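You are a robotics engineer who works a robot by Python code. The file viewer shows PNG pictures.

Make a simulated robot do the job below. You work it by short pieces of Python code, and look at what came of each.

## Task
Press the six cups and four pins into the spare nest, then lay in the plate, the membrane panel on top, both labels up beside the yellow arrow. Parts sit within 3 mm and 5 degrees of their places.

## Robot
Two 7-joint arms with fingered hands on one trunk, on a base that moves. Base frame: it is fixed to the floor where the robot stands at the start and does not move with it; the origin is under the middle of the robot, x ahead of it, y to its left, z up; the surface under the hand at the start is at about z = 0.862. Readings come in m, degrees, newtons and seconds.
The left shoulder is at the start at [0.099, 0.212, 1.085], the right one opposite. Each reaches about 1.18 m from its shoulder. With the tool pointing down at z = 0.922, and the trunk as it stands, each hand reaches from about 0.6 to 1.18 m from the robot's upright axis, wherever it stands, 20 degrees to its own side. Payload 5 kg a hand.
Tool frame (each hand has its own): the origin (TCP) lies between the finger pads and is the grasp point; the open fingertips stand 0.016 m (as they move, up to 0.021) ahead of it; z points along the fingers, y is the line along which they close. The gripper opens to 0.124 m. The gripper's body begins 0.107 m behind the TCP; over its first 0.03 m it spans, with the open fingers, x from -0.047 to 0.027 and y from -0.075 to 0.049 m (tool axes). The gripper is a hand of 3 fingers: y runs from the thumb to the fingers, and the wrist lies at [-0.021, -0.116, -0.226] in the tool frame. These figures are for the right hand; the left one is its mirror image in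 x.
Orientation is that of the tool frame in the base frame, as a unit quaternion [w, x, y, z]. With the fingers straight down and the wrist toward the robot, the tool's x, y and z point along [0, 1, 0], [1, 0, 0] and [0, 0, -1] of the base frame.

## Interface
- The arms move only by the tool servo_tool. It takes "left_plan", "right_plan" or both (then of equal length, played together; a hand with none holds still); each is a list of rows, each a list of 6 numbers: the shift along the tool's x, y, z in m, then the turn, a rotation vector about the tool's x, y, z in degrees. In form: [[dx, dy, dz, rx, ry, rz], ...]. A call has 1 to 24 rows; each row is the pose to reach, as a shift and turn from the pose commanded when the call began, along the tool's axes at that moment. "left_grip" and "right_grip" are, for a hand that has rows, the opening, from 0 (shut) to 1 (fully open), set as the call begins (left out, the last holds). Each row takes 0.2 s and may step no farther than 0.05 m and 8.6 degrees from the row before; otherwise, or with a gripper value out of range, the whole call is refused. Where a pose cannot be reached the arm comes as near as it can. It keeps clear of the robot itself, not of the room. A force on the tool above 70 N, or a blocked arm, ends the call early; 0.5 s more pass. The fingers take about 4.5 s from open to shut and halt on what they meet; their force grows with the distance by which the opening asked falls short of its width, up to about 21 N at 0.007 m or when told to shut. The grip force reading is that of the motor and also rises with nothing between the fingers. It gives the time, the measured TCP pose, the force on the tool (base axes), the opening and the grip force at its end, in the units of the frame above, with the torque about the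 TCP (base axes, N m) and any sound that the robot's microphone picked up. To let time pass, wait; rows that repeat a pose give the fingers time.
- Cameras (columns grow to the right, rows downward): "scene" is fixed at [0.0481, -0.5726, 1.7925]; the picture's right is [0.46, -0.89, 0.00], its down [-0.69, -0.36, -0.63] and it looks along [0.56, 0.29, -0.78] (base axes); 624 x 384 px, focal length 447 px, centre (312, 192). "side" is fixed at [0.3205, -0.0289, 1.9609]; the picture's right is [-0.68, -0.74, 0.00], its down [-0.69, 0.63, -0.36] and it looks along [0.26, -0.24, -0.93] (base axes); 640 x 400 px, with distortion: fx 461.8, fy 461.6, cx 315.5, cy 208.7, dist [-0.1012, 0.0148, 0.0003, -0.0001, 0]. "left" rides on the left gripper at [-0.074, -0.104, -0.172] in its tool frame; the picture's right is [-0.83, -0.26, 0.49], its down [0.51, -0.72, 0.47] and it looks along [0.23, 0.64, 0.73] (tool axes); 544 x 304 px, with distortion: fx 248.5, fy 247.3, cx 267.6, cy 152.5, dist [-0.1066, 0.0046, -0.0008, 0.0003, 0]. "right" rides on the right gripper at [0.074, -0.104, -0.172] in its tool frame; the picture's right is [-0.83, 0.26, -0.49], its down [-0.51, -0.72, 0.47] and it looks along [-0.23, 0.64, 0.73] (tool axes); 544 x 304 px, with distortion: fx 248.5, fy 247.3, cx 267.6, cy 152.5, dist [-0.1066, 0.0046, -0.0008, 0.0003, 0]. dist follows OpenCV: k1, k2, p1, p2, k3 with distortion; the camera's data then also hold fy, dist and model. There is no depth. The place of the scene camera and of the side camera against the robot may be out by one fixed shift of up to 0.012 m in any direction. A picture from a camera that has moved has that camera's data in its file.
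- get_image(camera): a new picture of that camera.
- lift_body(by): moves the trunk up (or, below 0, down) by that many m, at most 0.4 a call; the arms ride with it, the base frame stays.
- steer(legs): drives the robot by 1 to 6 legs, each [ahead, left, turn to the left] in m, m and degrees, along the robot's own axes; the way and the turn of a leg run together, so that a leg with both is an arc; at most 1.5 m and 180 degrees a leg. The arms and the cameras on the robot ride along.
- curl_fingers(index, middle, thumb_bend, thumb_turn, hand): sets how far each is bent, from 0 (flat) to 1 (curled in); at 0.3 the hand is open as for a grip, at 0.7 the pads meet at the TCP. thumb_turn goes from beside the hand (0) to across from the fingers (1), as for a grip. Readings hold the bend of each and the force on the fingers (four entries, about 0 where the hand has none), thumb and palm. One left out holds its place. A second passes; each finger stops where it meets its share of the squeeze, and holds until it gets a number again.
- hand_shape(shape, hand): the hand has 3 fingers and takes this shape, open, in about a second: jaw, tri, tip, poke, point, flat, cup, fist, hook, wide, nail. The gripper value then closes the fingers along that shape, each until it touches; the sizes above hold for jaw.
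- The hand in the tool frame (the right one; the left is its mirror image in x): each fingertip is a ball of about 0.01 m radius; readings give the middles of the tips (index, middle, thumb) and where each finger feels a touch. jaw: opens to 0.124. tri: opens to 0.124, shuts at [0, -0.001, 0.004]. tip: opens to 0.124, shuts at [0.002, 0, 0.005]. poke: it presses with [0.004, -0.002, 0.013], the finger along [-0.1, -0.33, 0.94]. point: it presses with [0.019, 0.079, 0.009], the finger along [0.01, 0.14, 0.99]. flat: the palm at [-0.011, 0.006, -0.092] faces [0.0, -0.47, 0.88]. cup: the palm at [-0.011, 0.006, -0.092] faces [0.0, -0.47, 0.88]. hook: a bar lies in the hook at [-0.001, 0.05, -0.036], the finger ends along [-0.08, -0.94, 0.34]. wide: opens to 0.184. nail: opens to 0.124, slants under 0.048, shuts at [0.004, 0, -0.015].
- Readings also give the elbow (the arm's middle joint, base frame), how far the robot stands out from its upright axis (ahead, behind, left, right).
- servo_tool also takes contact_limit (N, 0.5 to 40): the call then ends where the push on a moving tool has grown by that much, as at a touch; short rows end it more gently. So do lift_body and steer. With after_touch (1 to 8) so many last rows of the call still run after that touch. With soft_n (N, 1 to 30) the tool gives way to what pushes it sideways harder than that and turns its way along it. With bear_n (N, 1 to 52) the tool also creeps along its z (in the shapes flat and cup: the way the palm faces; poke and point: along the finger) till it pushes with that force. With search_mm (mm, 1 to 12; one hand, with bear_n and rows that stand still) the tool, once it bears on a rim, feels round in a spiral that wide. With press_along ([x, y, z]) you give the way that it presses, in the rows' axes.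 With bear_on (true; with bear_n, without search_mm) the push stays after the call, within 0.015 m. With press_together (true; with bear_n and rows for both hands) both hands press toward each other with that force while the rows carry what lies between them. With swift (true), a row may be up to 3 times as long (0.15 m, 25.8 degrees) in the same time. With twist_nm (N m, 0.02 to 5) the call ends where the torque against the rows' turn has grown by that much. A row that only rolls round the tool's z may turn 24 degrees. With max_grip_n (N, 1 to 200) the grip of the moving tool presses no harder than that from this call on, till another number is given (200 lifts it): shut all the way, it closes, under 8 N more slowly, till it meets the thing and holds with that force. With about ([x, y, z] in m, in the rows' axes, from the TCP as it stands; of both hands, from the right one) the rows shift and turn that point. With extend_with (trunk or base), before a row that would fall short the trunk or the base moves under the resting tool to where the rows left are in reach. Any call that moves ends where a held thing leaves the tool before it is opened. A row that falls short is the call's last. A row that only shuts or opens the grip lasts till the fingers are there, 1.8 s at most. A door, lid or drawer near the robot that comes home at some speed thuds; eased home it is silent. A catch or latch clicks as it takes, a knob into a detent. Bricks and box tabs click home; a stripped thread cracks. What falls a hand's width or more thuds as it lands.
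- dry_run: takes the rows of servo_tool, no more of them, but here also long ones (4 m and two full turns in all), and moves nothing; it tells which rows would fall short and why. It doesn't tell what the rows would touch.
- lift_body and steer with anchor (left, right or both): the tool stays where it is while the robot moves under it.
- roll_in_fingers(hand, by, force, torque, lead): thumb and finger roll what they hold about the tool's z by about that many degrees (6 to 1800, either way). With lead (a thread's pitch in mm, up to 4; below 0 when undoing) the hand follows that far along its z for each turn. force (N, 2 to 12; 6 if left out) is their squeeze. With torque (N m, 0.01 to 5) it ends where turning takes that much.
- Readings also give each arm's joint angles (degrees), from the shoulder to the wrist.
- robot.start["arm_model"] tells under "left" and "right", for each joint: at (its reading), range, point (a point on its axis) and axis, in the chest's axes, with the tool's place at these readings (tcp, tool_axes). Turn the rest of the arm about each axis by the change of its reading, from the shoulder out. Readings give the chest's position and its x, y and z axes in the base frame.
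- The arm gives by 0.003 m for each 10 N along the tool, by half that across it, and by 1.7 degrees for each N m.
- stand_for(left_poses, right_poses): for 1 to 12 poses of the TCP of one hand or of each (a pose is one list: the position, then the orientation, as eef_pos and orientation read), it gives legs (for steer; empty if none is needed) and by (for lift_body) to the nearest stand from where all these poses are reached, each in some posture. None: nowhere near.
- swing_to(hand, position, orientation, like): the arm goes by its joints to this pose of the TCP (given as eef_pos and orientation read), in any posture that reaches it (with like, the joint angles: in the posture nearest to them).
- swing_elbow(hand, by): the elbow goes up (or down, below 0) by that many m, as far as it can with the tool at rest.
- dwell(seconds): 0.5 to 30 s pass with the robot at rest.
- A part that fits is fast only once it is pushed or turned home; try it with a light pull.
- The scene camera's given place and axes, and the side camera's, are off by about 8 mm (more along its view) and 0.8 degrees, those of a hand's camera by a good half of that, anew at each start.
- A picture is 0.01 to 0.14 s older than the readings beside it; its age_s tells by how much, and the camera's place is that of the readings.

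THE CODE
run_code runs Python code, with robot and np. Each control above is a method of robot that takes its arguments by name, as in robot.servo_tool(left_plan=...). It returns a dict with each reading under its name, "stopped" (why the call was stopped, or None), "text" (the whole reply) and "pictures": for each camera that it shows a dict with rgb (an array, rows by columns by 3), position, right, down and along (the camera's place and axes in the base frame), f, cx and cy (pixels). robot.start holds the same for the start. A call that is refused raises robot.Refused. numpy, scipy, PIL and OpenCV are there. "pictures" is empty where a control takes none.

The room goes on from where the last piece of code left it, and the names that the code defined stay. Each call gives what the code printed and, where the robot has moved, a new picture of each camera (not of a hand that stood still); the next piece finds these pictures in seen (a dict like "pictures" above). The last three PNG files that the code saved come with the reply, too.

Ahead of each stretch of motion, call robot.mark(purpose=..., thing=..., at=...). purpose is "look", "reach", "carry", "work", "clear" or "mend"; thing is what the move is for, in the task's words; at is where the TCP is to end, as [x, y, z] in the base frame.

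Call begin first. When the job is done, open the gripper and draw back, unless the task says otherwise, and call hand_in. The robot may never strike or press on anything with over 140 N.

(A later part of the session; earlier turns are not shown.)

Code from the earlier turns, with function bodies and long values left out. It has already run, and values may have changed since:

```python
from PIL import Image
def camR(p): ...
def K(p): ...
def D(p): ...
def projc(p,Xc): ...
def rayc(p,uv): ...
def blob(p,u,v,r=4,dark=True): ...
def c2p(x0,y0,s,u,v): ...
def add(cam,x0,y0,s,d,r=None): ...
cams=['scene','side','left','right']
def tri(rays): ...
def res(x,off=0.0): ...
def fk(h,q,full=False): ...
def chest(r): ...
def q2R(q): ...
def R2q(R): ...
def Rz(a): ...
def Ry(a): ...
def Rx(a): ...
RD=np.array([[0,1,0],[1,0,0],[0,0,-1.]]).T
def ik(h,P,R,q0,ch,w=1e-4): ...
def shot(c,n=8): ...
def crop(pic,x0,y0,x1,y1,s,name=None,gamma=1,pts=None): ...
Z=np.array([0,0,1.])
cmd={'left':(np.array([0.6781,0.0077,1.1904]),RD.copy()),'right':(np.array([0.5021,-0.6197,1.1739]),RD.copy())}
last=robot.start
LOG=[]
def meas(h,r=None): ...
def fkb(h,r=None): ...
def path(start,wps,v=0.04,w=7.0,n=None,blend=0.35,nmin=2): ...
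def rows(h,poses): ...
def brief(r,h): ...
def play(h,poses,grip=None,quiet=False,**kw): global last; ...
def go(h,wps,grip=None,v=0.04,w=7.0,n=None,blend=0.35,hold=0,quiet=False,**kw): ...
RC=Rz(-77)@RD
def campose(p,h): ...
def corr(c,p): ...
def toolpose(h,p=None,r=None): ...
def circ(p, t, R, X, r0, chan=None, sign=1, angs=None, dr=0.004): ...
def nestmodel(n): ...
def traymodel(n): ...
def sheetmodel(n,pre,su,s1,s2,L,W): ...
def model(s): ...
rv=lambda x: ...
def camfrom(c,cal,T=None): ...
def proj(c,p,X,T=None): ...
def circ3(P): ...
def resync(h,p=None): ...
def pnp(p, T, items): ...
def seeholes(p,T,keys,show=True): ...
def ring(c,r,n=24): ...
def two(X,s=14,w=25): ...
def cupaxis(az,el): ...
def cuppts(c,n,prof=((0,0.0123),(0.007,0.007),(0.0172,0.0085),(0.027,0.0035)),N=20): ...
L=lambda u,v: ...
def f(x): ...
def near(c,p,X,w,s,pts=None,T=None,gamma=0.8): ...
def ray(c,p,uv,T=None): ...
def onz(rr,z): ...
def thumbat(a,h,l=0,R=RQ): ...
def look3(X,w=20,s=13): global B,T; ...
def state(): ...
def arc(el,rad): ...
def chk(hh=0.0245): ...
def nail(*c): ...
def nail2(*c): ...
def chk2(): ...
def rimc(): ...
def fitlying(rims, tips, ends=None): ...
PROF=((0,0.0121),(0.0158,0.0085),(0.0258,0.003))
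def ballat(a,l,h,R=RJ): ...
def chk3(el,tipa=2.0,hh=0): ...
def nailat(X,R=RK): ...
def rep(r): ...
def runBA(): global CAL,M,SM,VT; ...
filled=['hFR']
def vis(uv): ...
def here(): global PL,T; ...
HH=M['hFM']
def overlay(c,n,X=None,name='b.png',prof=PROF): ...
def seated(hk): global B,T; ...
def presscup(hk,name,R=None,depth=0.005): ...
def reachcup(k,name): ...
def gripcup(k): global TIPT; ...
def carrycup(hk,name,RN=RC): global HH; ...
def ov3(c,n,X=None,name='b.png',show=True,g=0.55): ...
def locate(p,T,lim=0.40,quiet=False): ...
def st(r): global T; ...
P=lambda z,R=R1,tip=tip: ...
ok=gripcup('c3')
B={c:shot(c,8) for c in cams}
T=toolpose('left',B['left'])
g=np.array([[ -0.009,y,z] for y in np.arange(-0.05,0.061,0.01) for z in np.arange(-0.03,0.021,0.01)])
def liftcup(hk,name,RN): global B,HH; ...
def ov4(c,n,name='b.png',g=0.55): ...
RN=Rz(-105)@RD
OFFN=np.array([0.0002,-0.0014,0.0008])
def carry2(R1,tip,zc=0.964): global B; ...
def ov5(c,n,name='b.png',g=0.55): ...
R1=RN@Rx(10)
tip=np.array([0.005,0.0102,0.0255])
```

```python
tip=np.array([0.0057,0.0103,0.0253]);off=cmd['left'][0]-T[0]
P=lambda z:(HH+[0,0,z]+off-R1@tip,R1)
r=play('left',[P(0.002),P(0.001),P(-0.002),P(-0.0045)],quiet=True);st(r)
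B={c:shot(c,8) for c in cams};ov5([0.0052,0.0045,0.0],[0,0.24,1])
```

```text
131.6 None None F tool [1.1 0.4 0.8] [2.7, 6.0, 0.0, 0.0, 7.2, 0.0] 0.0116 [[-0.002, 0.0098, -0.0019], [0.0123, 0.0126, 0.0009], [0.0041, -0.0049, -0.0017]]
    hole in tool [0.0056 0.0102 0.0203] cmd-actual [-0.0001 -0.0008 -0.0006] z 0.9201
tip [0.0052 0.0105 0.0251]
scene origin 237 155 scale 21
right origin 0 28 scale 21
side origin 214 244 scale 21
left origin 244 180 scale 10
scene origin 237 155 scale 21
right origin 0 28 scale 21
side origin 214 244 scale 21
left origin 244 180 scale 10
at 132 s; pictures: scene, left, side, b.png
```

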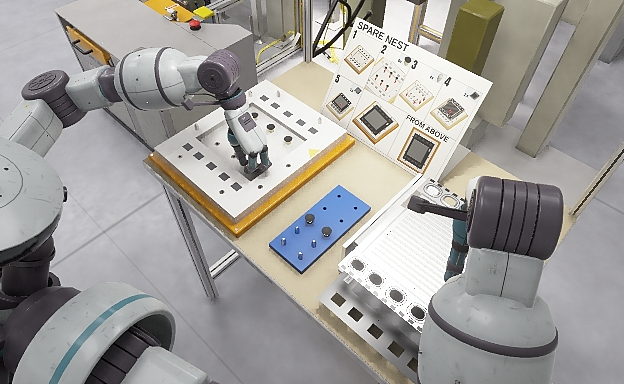

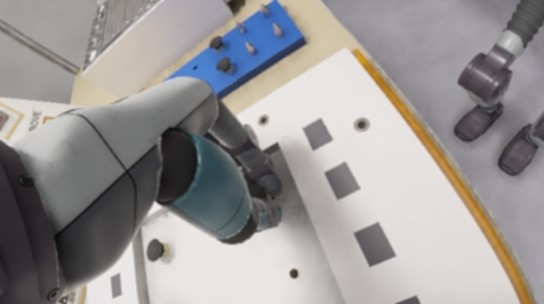

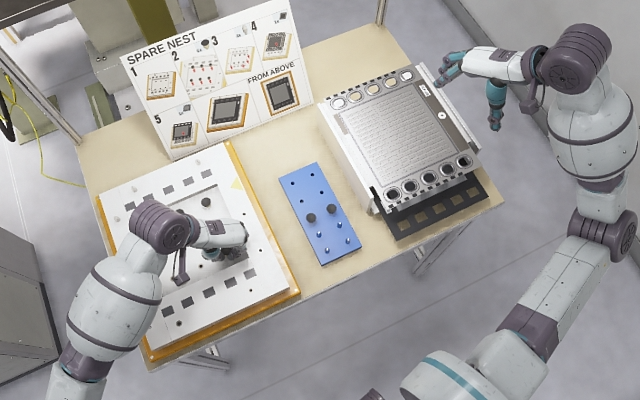

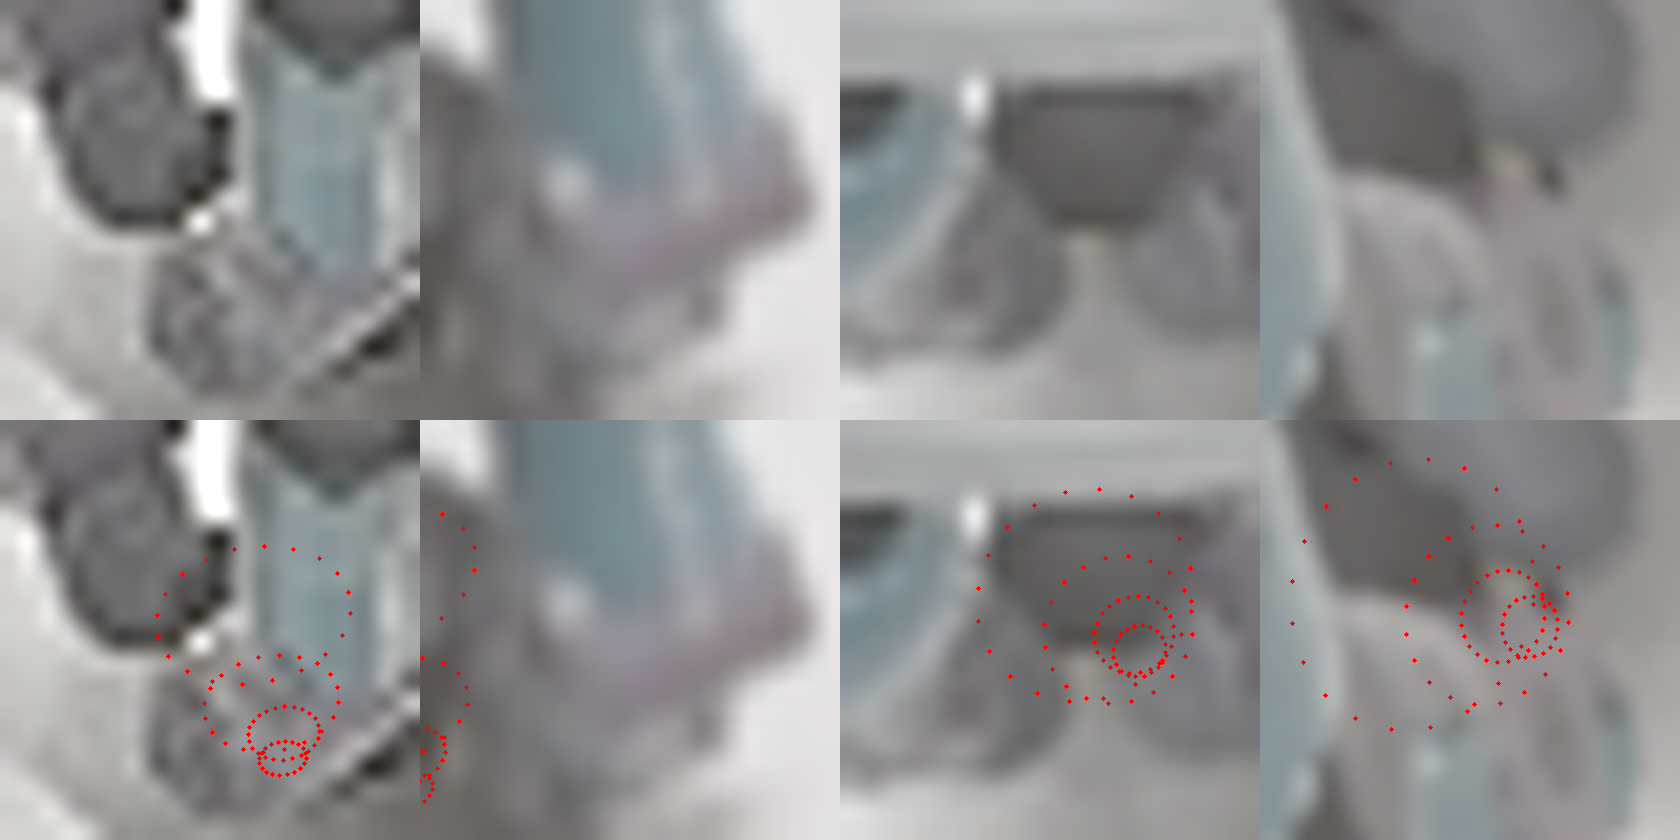

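```python
here();B={c:shot(c,16) for c in cams};print(last['left_fingertips'],last['left_wrist_torque'],LOG[-2]['left_wrist_torque'])
ov5([0.0065,0.005,-0.0045],[-0.03,0.08,1])
X=T[0]+T[1]@np.array([0.004,0.003,0.01])
Image.fromarray(np.vstack([np.hstack([near('scene',B['scene'],X,24,14,None,None,0.8),near('right',B['right'],X,24,14,None,VT['R0'],0.8)]),np.hstack([near('side',B['side'],X,24,14,None,None,0.8),near('left',B['left'],X,48,7,None,T,0.8)])])).save('a.png')
```

```text
locate ['hNM'] [ 0.0001  0.0012 -0.    ] [ 0. -0.  0.] [0.2 0.4]
[[-0.0093, 0.01, 0.0045], [0.0161, 0.0168, 0.0041], [0.0, -0.0118, 0.0039]] [0.02, 0.0, -0.02] [-0.02, 0.03, -0.02]
tip [0.0057 0.0071 0.0212]
scene origin 237 155 scale 21
right origin 0 28 scale 21
side origin 214 244 scale 21
left origin 244 180 scale 10
scene origin 237 155 scale 21
right origin 0 28 scale 21
side origin 214 244 scale 21
left origin 244 180 scale 10
scene origin 223 141 scale 14
right origin 0 14 scale 14
side origin 200 230 scale 14
left origin 217 153 scale 7
at 132 s; pictures: b.png, a.png
```

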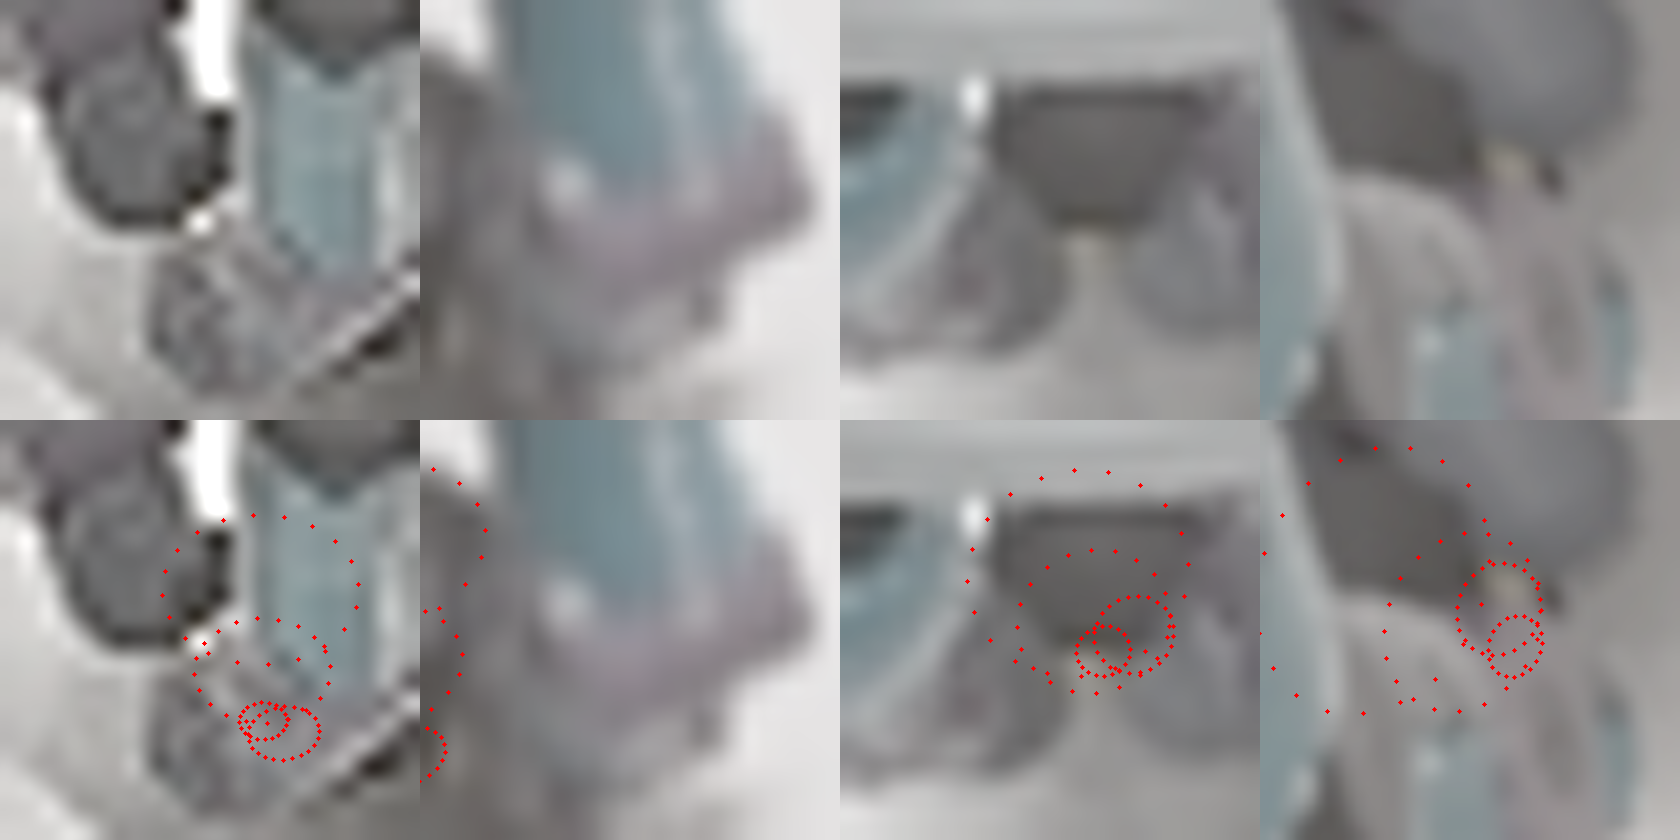

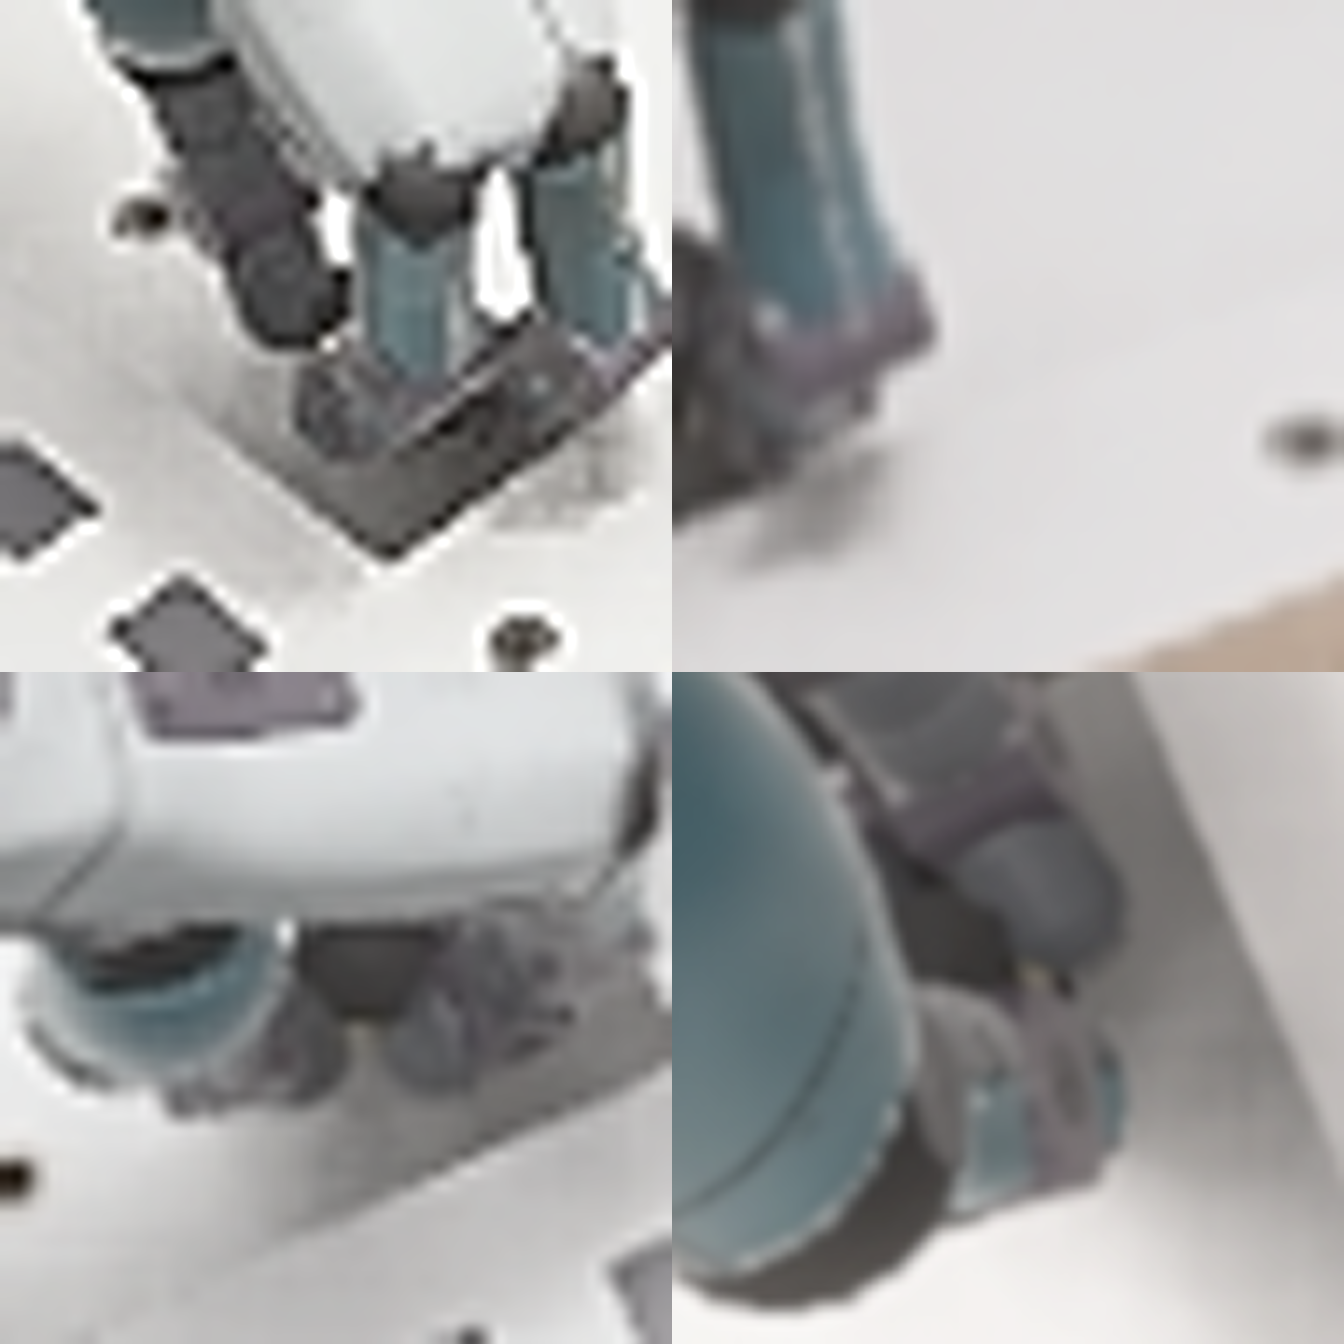

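```python
off=cmd['left'][0]-T[0];print(off)
R1=RN@Rx(4);tip=np.array([0.0053,0.0057,0.0205])
P=lambda z:(HH+[0,0,z]+off-R1@tip,R1)
robot.mark(purpose='mend',thing='cup 4',at=[float(v) for v in P(-0.004)[0]])
r=play('left',[(cmd['left'][0]+[0,0,0.003],cmd['left'][1]),P(0.003),P(0.002)],quiet=True);st(r);print(r['left_fingertips'])
B={c:shot(c,10) for c in cams};ov5([0.0065,0.0045,-0.0053],[-0.045,0.045,1])
```

```text
[-0.0002 -0.0015 -0.0003]
132.8 None None F tool [-0.8  0.  -0.1] [1.9, 5.6, 0.0, 0.0, 5.0, 0.0] 0.0123 [[-0.0016, 0.0098, -0.0002], [0.0127, 0.0122, 0.0013], [0.0036, -0.0057, -0.0005]]
    hole in tool [0.0064 0.0046 0.0229] cmd-actual [ 0.0012 -0.0005 -0.0006] z 0.9214
[[-0.0078, 0.0105, 0.0028], [0.0161, 0.0168, 0.0041], [0.0001, -0.0134, 0.003]]
tip [0.0053 0.0057 0.0204]
scene origin 238 156 scale 21
right origin 0 29 scale 21
side origin 216 243 scale 21
left origin 244 180 scale 10
scene origin 238 156 scale 21
right origin 0 29 scale 21
side origin 216 243 scale 21
left origin 244 180 scale 10
at 133 s; pictures: scene, left, side, b.png
```

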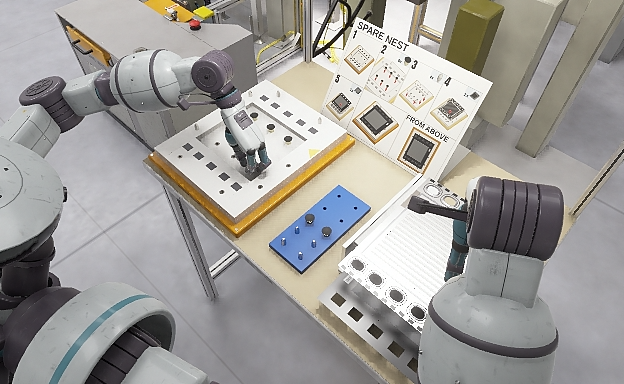

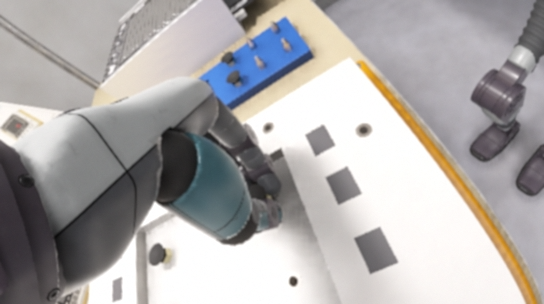

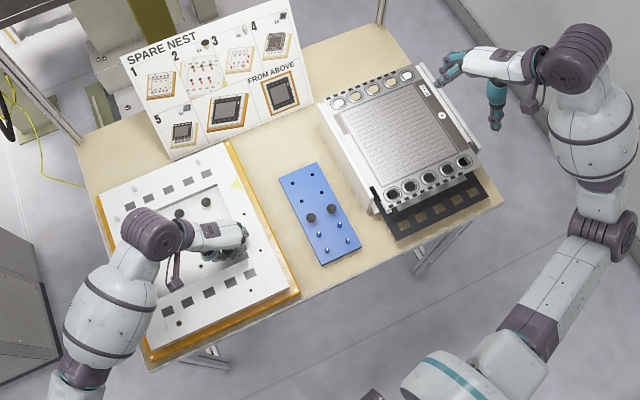

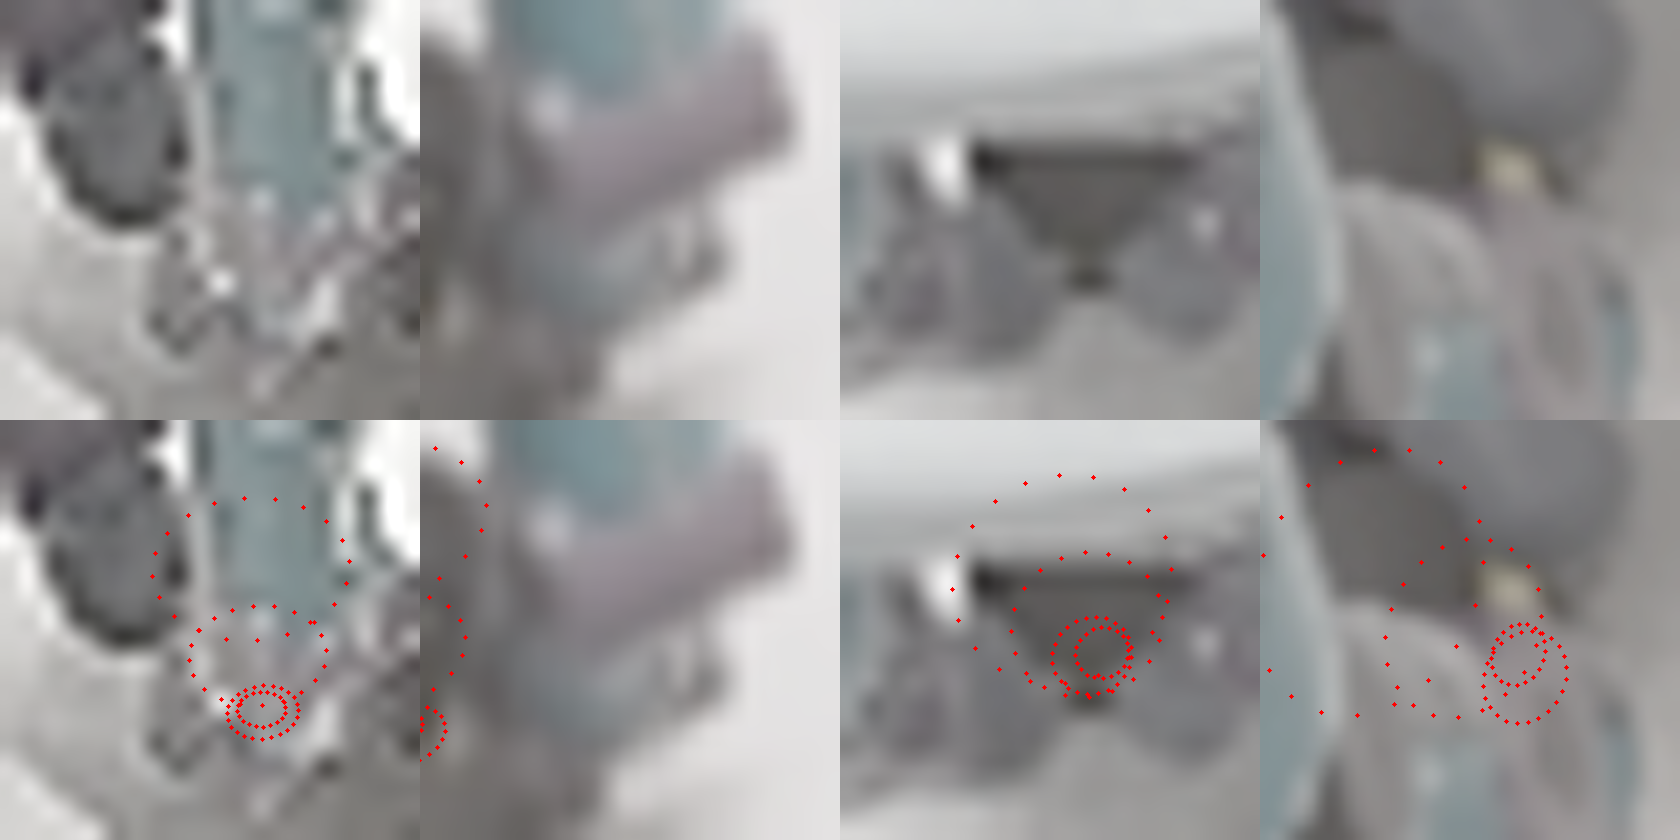

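```python
p0=cmd['left'][0]+R1@np.array([0,-0.0004,0])
r=play('left',[(p0+[0,0,-z],R1) for z in(0.002,0.0045,0.0065)],quiet=True);st(r);print(r['left_fingertips'])
B={c:shot(c,10) for c in cams};ov5([0.0065,0.0045,-0.0053],[-0.045,0.045,1])
```

```text
133.9 None None F tool [ 0.5  0.8 -1.7] [2.8, 8.8, 0.1, 0.0, 8.7, 0.0] 0.01 [[-0.0021, 0.0103, -0.0002], [0.0109, 0.0116, 0.0026], [0.0035, -0.0045, -0.0012]]
    hole in tool [0.0052 0.0044 0.017 ] cmd-actual [ 0.     -0.     -0.0012] z 0.9156
[[-0.01, 0.0108, 0.0031], [0.0148, 0.0172, 0.0037], [0.0004, -0.012, 0.0018]]
tip [0.0053 0.0057 0.0204]
scene origin 239 157 scale 21
right origin 0 30 scale 21
side origin 216 243 scale 21
left origin 244 180 scale 10
scene origin 239 157 scale 21
right origin 0 30 scale 21
side origin 216 243 scale 21
left origin 244 180 scale 10
at 134 s; pictures: scene, left, side, b.png
```

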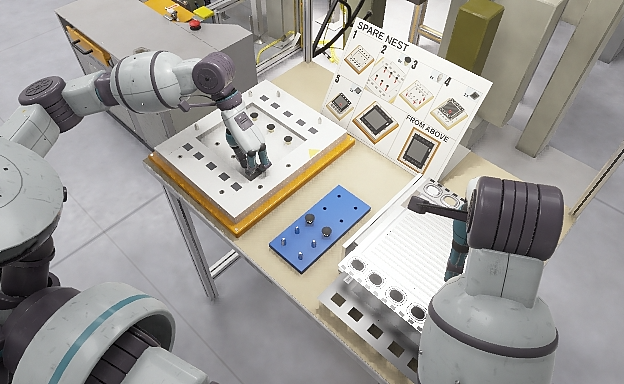

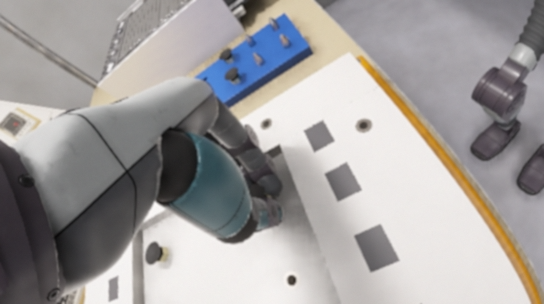

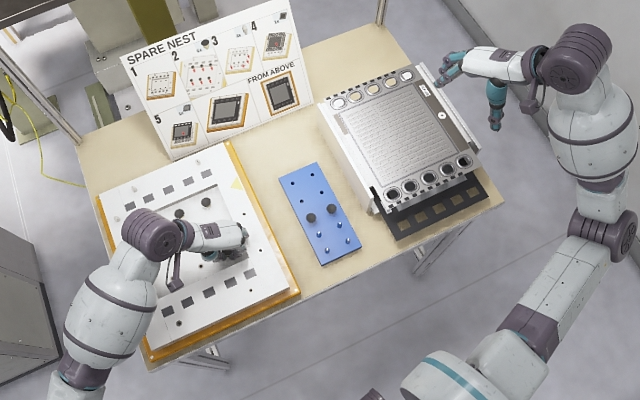

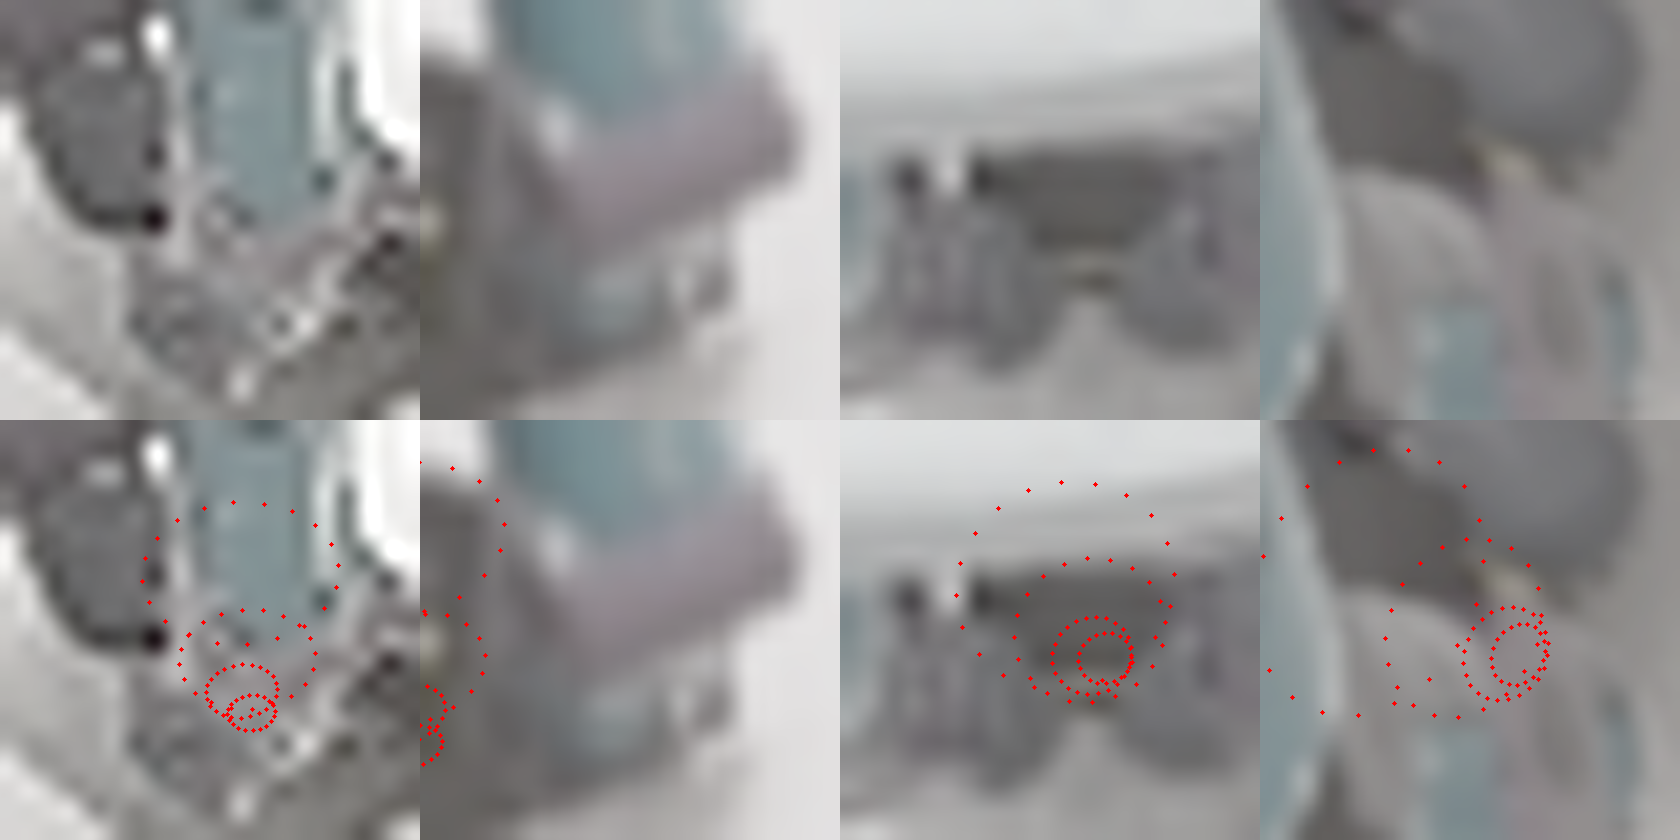

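```python
Bold=B
robot.mark(purpose='carry',thing='cup 4',at=[float(v) for v in cmd['left'][0]])
r=play('left',[cmd['left']],grip=0.17,quiet=True);st(r);print(r['left_fingertips'])
B={c:shot(c,10) for c in cams};ov5(T[1].T@(HH+[0,0,0.0165]-T[0]),T[1].T@-Z)
```

```text
135.2 None None F tool [-0.6 -4.3 -0.8] [0.2, 4.8, 0.0, 0.0, 0.1, 0.0] 0.0215 [None, [0.0147, 0.0481, -0.0029], None]
    hole in tool [0.0053 0.0067 0.0166] cmd-actual [-0.0005 -0.0024 -0.0009] z 0.9153
[[-0.0092, 0.0169, 0.0036], [0.0147, 0.0196, 0.0018], [-0.0008, -0.0171, 0.0034]]
tip [0.0053 0.0074 0.0259]
scene origin 238 157 scale 21
right origin 0 30 scale 21
side origin 215 244 scale 21
left origin 244 180 scale 10
scene origin 238 157 scale 21
right origin 0 30 scale 21
side origin 215 244 scale 21
left origin 244 180 scale 10
at 135 s; pictures: scene, left, side, b.png
```

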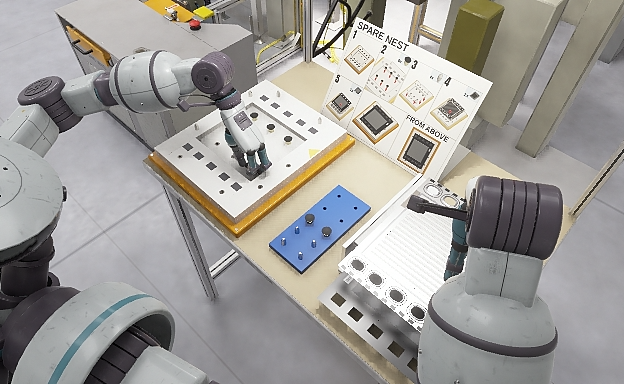

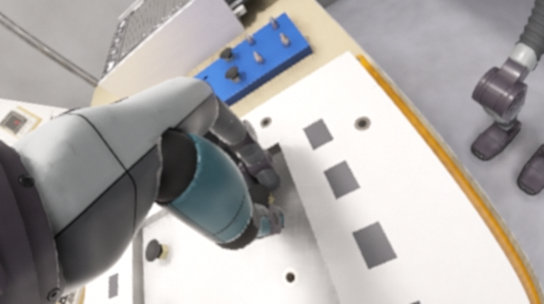

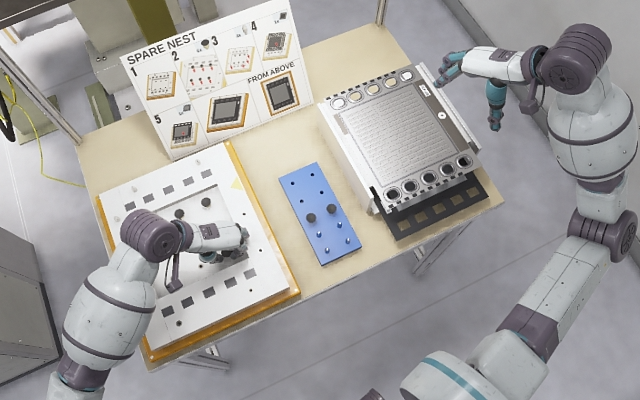

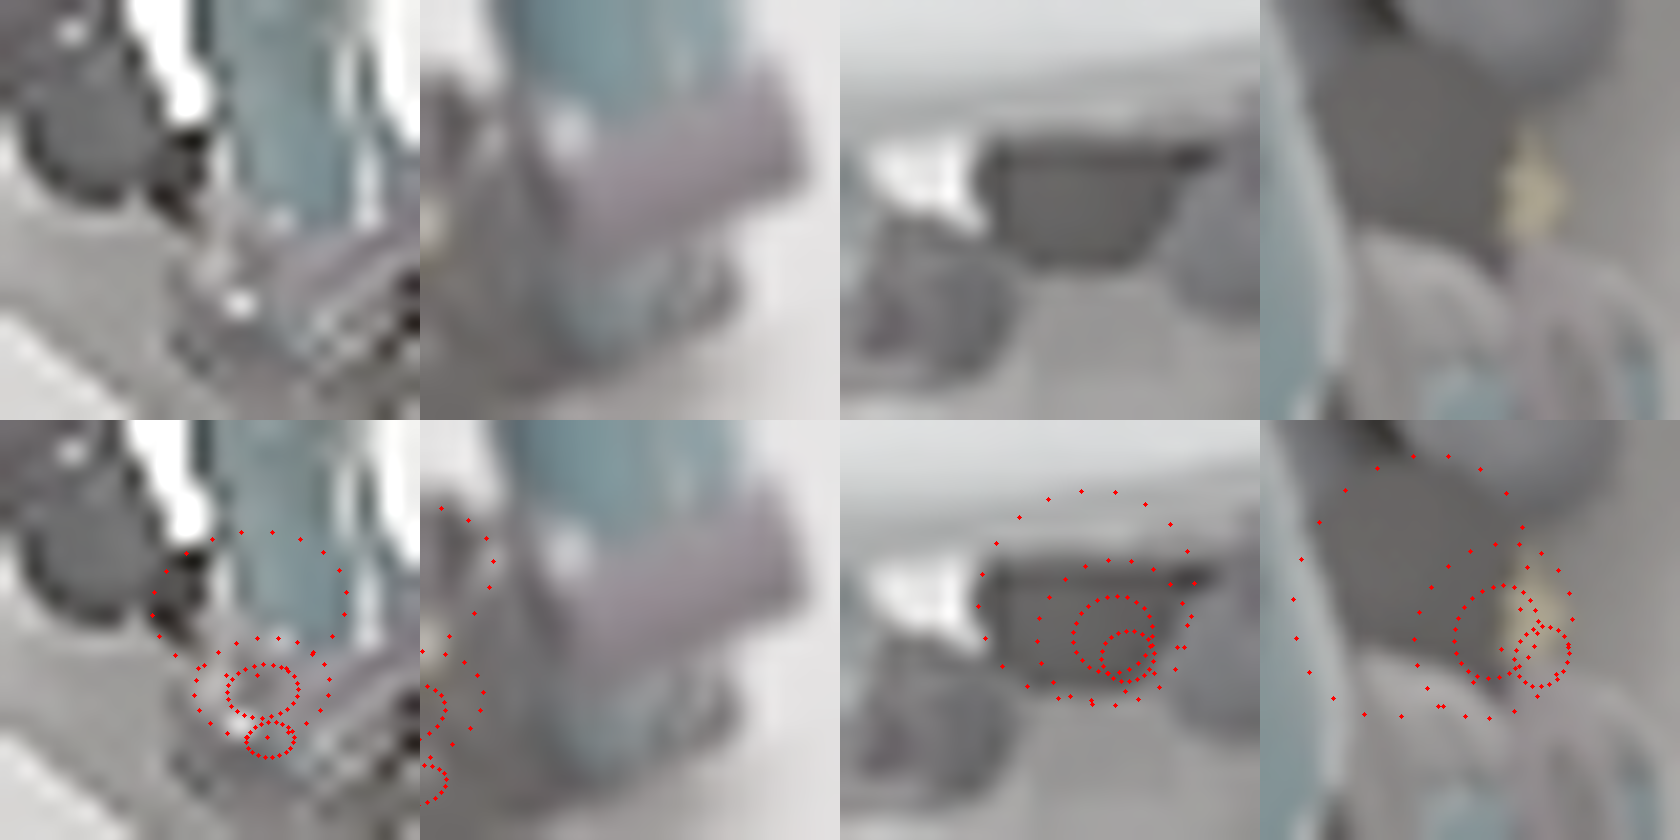

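```python
def presscup(hk,name,R=None,depth=0.005,pre=[]):
    R=RC@Rx(-5) if R is None else R
    p0,R0=pre[-1] if pre else cmd['left']
    top=M[hk]+[0,0,0.0163]
    robot.mark(purpose='work',thing=name,at=[float(v) for v in nailat(top,R)[0]])
    ps=pre+path((p0,R0),[(np.r_[p0[:2],0.940],R0),nailat(top+[0,0,0.008],R)],v=0.016,blend=0.4)
    ps+=[nailat(top+[0,0,z],R) for z in(0.004,0.001,-0.002,-depth,-depth)]
    r=play('left',ps,grip=0.24,quiet=True)
    print(r['time_s'],r['stopped'],r.get('heard'),r['left_force'],r['left_finger forces'],r.get('left_touch'),r['left_eef_pos'],cmd['left'][0]);return r
p0=cmd['left'][0];filled.append('hNR')
r=presscup('hNR','cup 4',Rz(-95)@RD@Rx(-5),pre=[(p0+[0,0,0.0015],RN@Rx(1)),(p0+[0,0,0.003],RN@Rx(-2)),(p0+[0,0,0.005],RN@Rx(-4))])
seated('hNR')
```

```text
138.3 None snap [0.4, 2.2, 10.6] [0.0, 0.0, 0.0, 0.1, 10.9, 0.0] [None, None, [-0.0041, -0.0296, 0.0162]] [0.6704, -0.1056, 0.9342] [ 0.6719 -0.1059  0.9283]
scene origin 236 153 scale 20
side origin 213 239 scale 20
left origin 259 209 scale 10
at 138 s; pictures: scene, left, side, b.png
```

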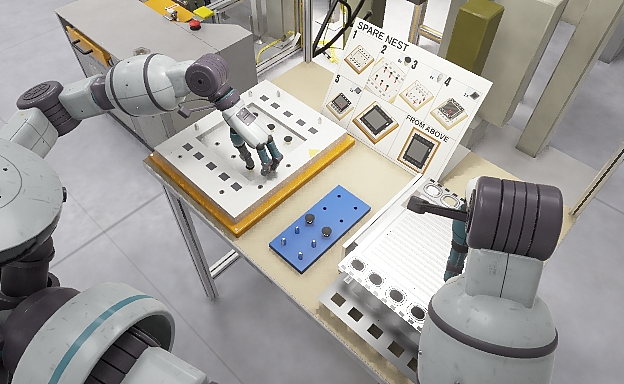

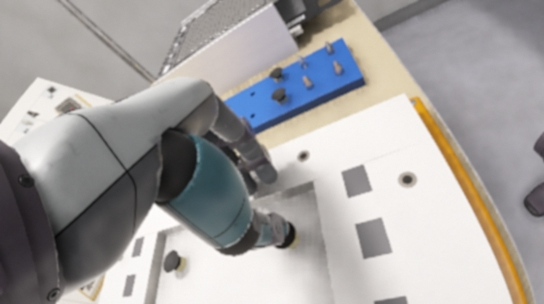

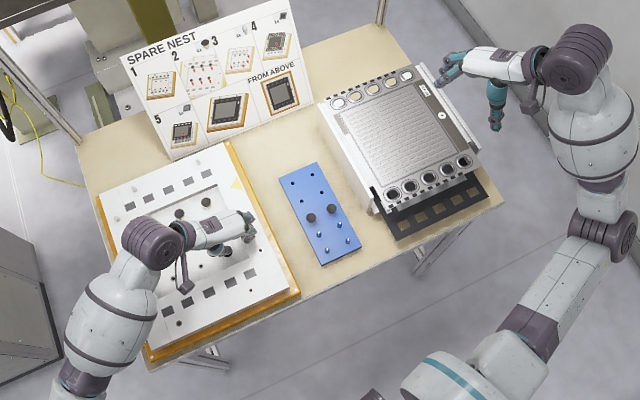

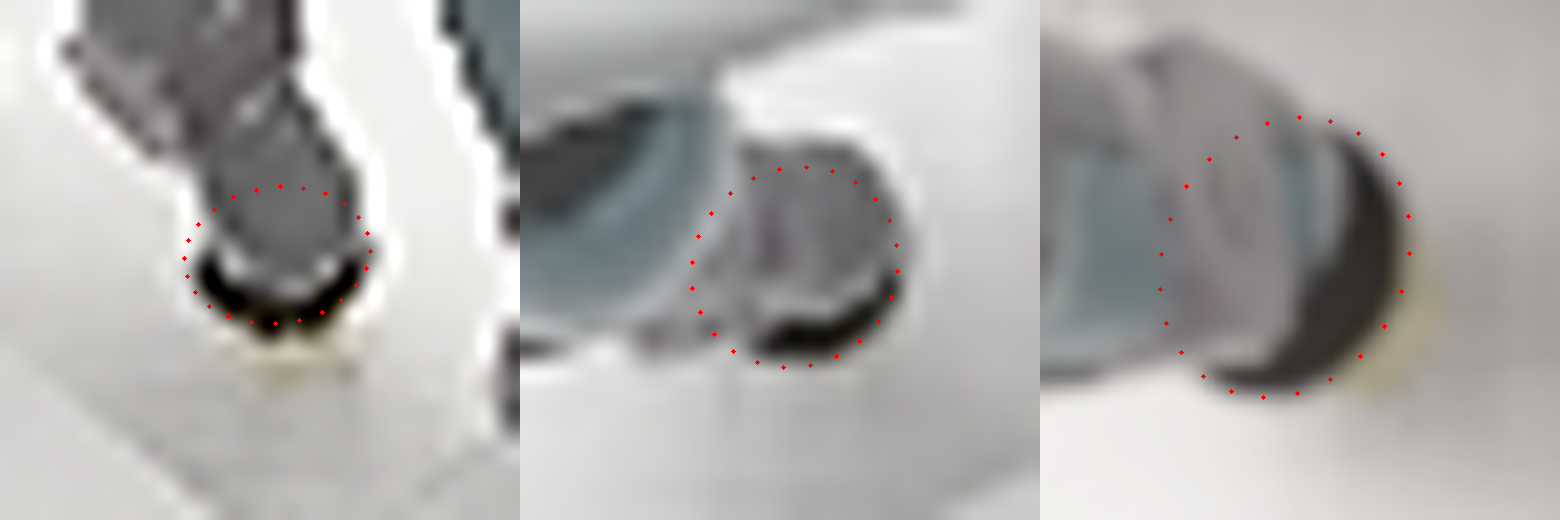

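```python
RG=RC@Rx(-2);GC=np.array([0.0042,0.0022,0.0014])
def reachcup(k,name):
    g=M[k]-RG@GC
    robot.mark(purpose='reach',thing=name,at=[float(v) for v in g])
    g=g+np.array([0.0003,-0.0005,0.0003])
    p0,R0=cmd['left'];d=np.r_[(g-p0)[:2],0]
    ps=path((p0,R0),[(np.r_[p0[:2],0.947],R0),(np.r_[(p0+0.35*d)[:2],0.955],RG),(np.r_[(p0+0.9*d)[:2],0.94],RG),(g+[0,0,0.024],RG)],v=0.038,blend=0.45)
    ps+=[(g+[0,0,z],RG) for z in(0.013,0.005,0.001,0)]
    r=play('left',ps,grip=0.24,quiet=True);T=here()
    e=T[1].T@(M[k]-T[0])-GC;print('cup error in tool',e,'cmd-actual',cmd['left'][0]-T[0],r['left_finger forces'],r['left_grip_width'],r['left_eef_pos'])
    return e
e=reachcup('c6','cup 5')
if np.abs(e[:2]).max()<0.0017 and e[2]<0.0008:
    gripcup('c6');RN=Rz(-92)@RD;RC0=RC;RC=RG
    liftcup('hNM','cup 5',RN)
    ov4([0.005,0.0035,-0.003],[0,0,1])
else: look3(M['c6'])
```

```text
no features
cup error in tool [-0.0006 -0.001   0.0007] cmd-actual [-0.0005  0.0003 -0.0004] [0.0, 0.1, 0.0, 0.0, 3.1, 0.0] 0.0296 [0.5891, -0.3382, 0.8927]
   locate ['c5'] [-0.0005  0.0006 -0.0005] [-0.01  0.    0.01] [0.4 0.3]
    [2.5, 2.9, 0.0, 0.0, 4.8, 0.0] 0.0141 [[-0.0021, 0.0094, 0.0019], [0.012, 0.0089, 0.0008], [0.0048, -0.0075, -0.0001]] [-0.7, 0.1, 0.5] [[-0.0084, 0.0123, 0.0038], [0.0158, 0.0157, 0.0033], [-0.0008, -0.0142, 0.0026]]
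   top (array([0.0047, 0.0023, 0.0008]), np.float64(0.00982138288625922), array([ 4.2916, -5.0284])) hole [0.0039 0.0014 0.0017]
    [2.0, 3.1, 0.1, 0.1, 4.5, 0.0] 0.0129 [[-0.0021, 0.0095, 0.0005], [0.011, 0.0084, 0.0003], [0.0028, -0.0083, -0.0009]] [0.5, -0.3, -0.1] [[-0.0084, 0.0123, 0.0038], [0.0158, 0.0157, 0.0033], [-0.0005, -0.0147, 0.0023]]
   locate ['c5'] [0.0006 0.0002 0.0002] [ 0.01 -0.01 -0.01] [-0.4  0.2]
scene origin 313 209 scale 20
right origin 51 106 scale 13
left origin 239 175 scale 10
scene origin 313 209 scale 20
right origin 51 106 scale 13
left origin 239 175 scale 10
at 144 s; pictures: scene, left, side, b.png
```

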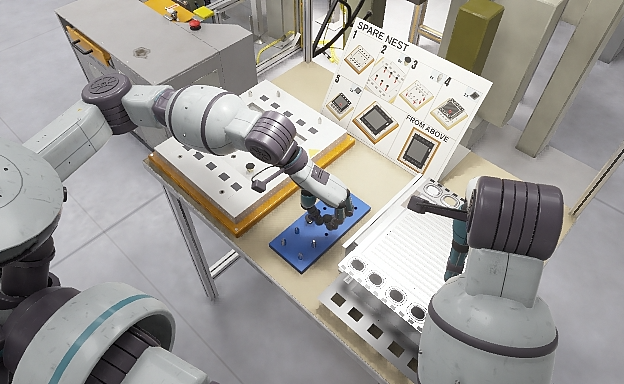

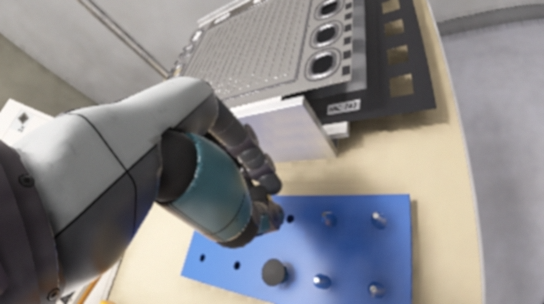

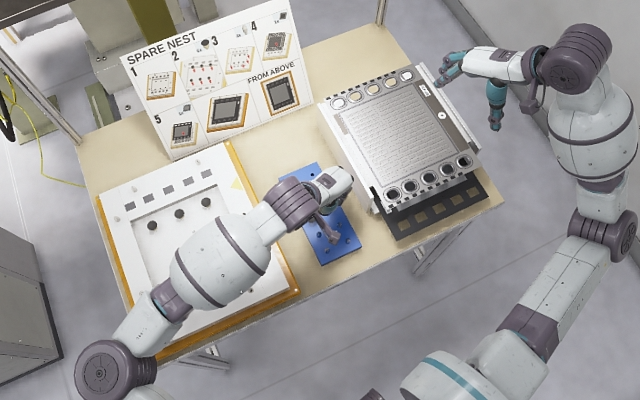

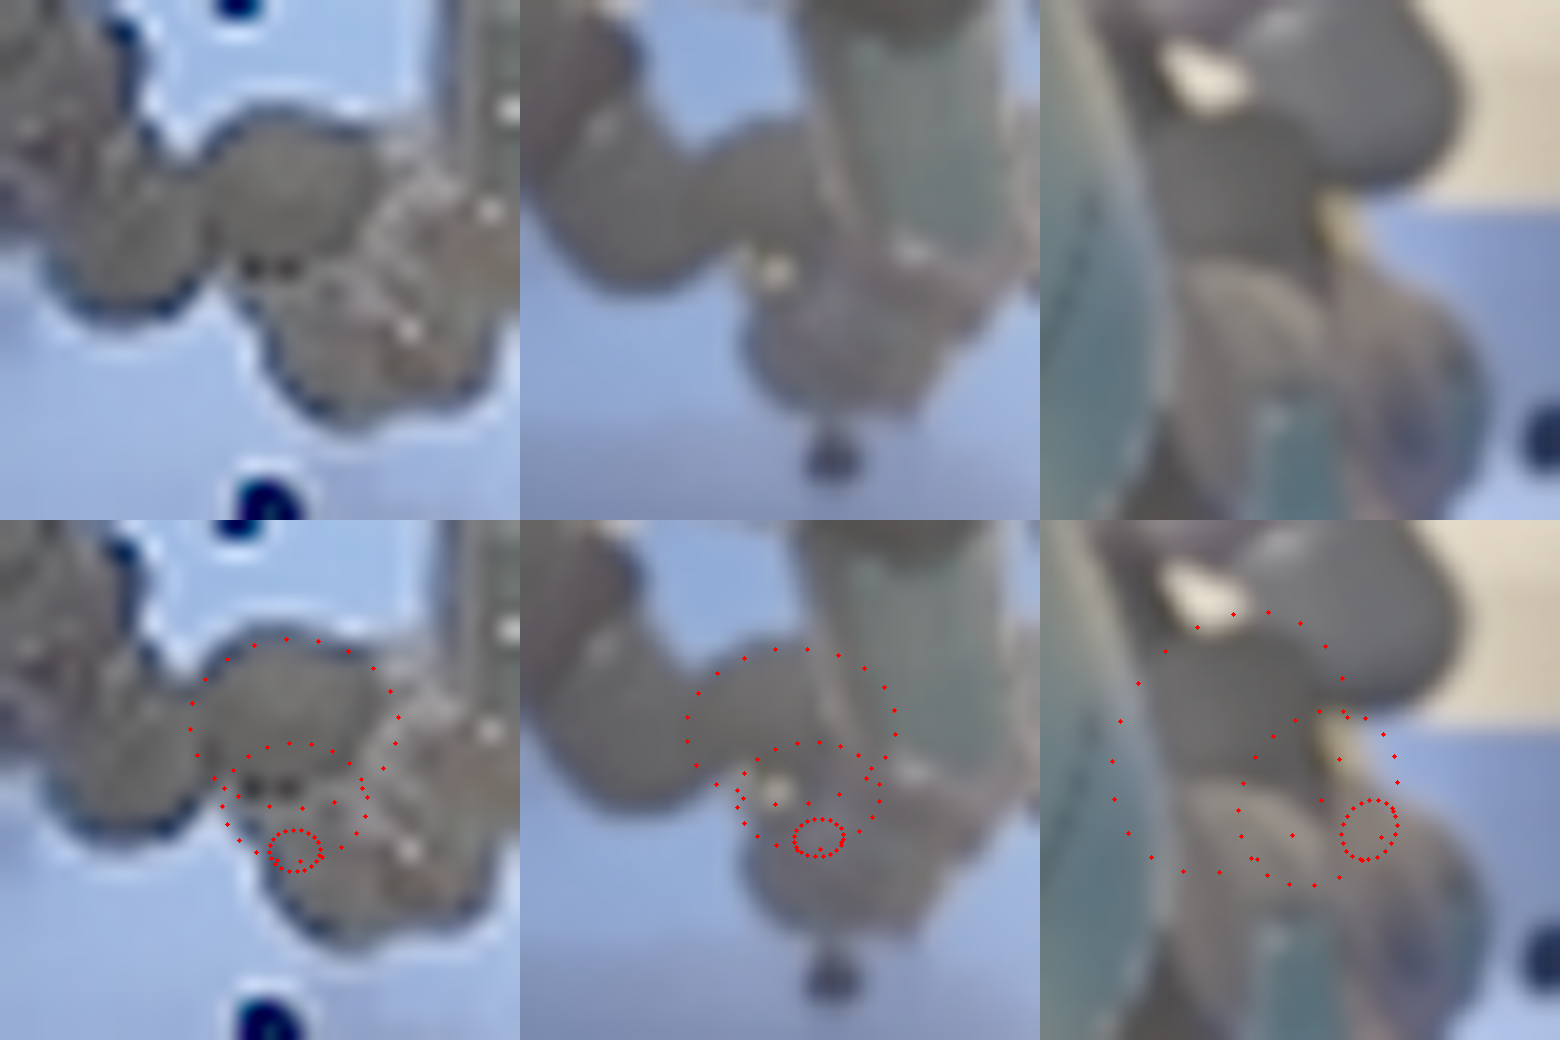

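```python
OFFN=np.array([0.0002,-0.001,-0.0003])
R1=RN@Rx(0);tip=np.array([0.0052,0.002,0.0215])
r=carry2(R1,tip,0.958)
ov5([0.0068,0.002,-0.0048],[-0.06,0.0,1])
```

```text
147.7 None None F tool [-0.3 -0.9  0.2] [3.1, 6.0, 0.0, 0.1, 6.3, 0.1] 0.0111 [[-0.0024, 0.0085, 0.0005], [0.0111, 0.0096, 0.0024], [0.0036, -0.0084, -0.0004]]
    hole in tool [0.0055 0.0026 0.0255] cmd-actual [ 0.0003 -0.0017 -0.0013] z 0.9237
[[-0.0087, 0.0113, 0.0043], [0.015, 0.0138, 0.0049], [-0.0008, -0.0141, 0.0021]]
   locate ['hNL', 'pNR'] [0.     0.0017 0.0006] [-0.01  0.03  0.05] [ 0.5  4.3 -0.7 -1.5]
tip [0.0053 0.002  0.021 ]
scene origin 221 142 scale 21
right origin 0 11 scale 21
side origin 188 255 scale 21
left origin 244 180 scale 10
scene origin 221 142 scale 21
right origin 0 11 scale 21
side origin 188 255 scale 21
left origin 244 180 scale 10
at 148 s; pictures: scene, left, side, b.png
```

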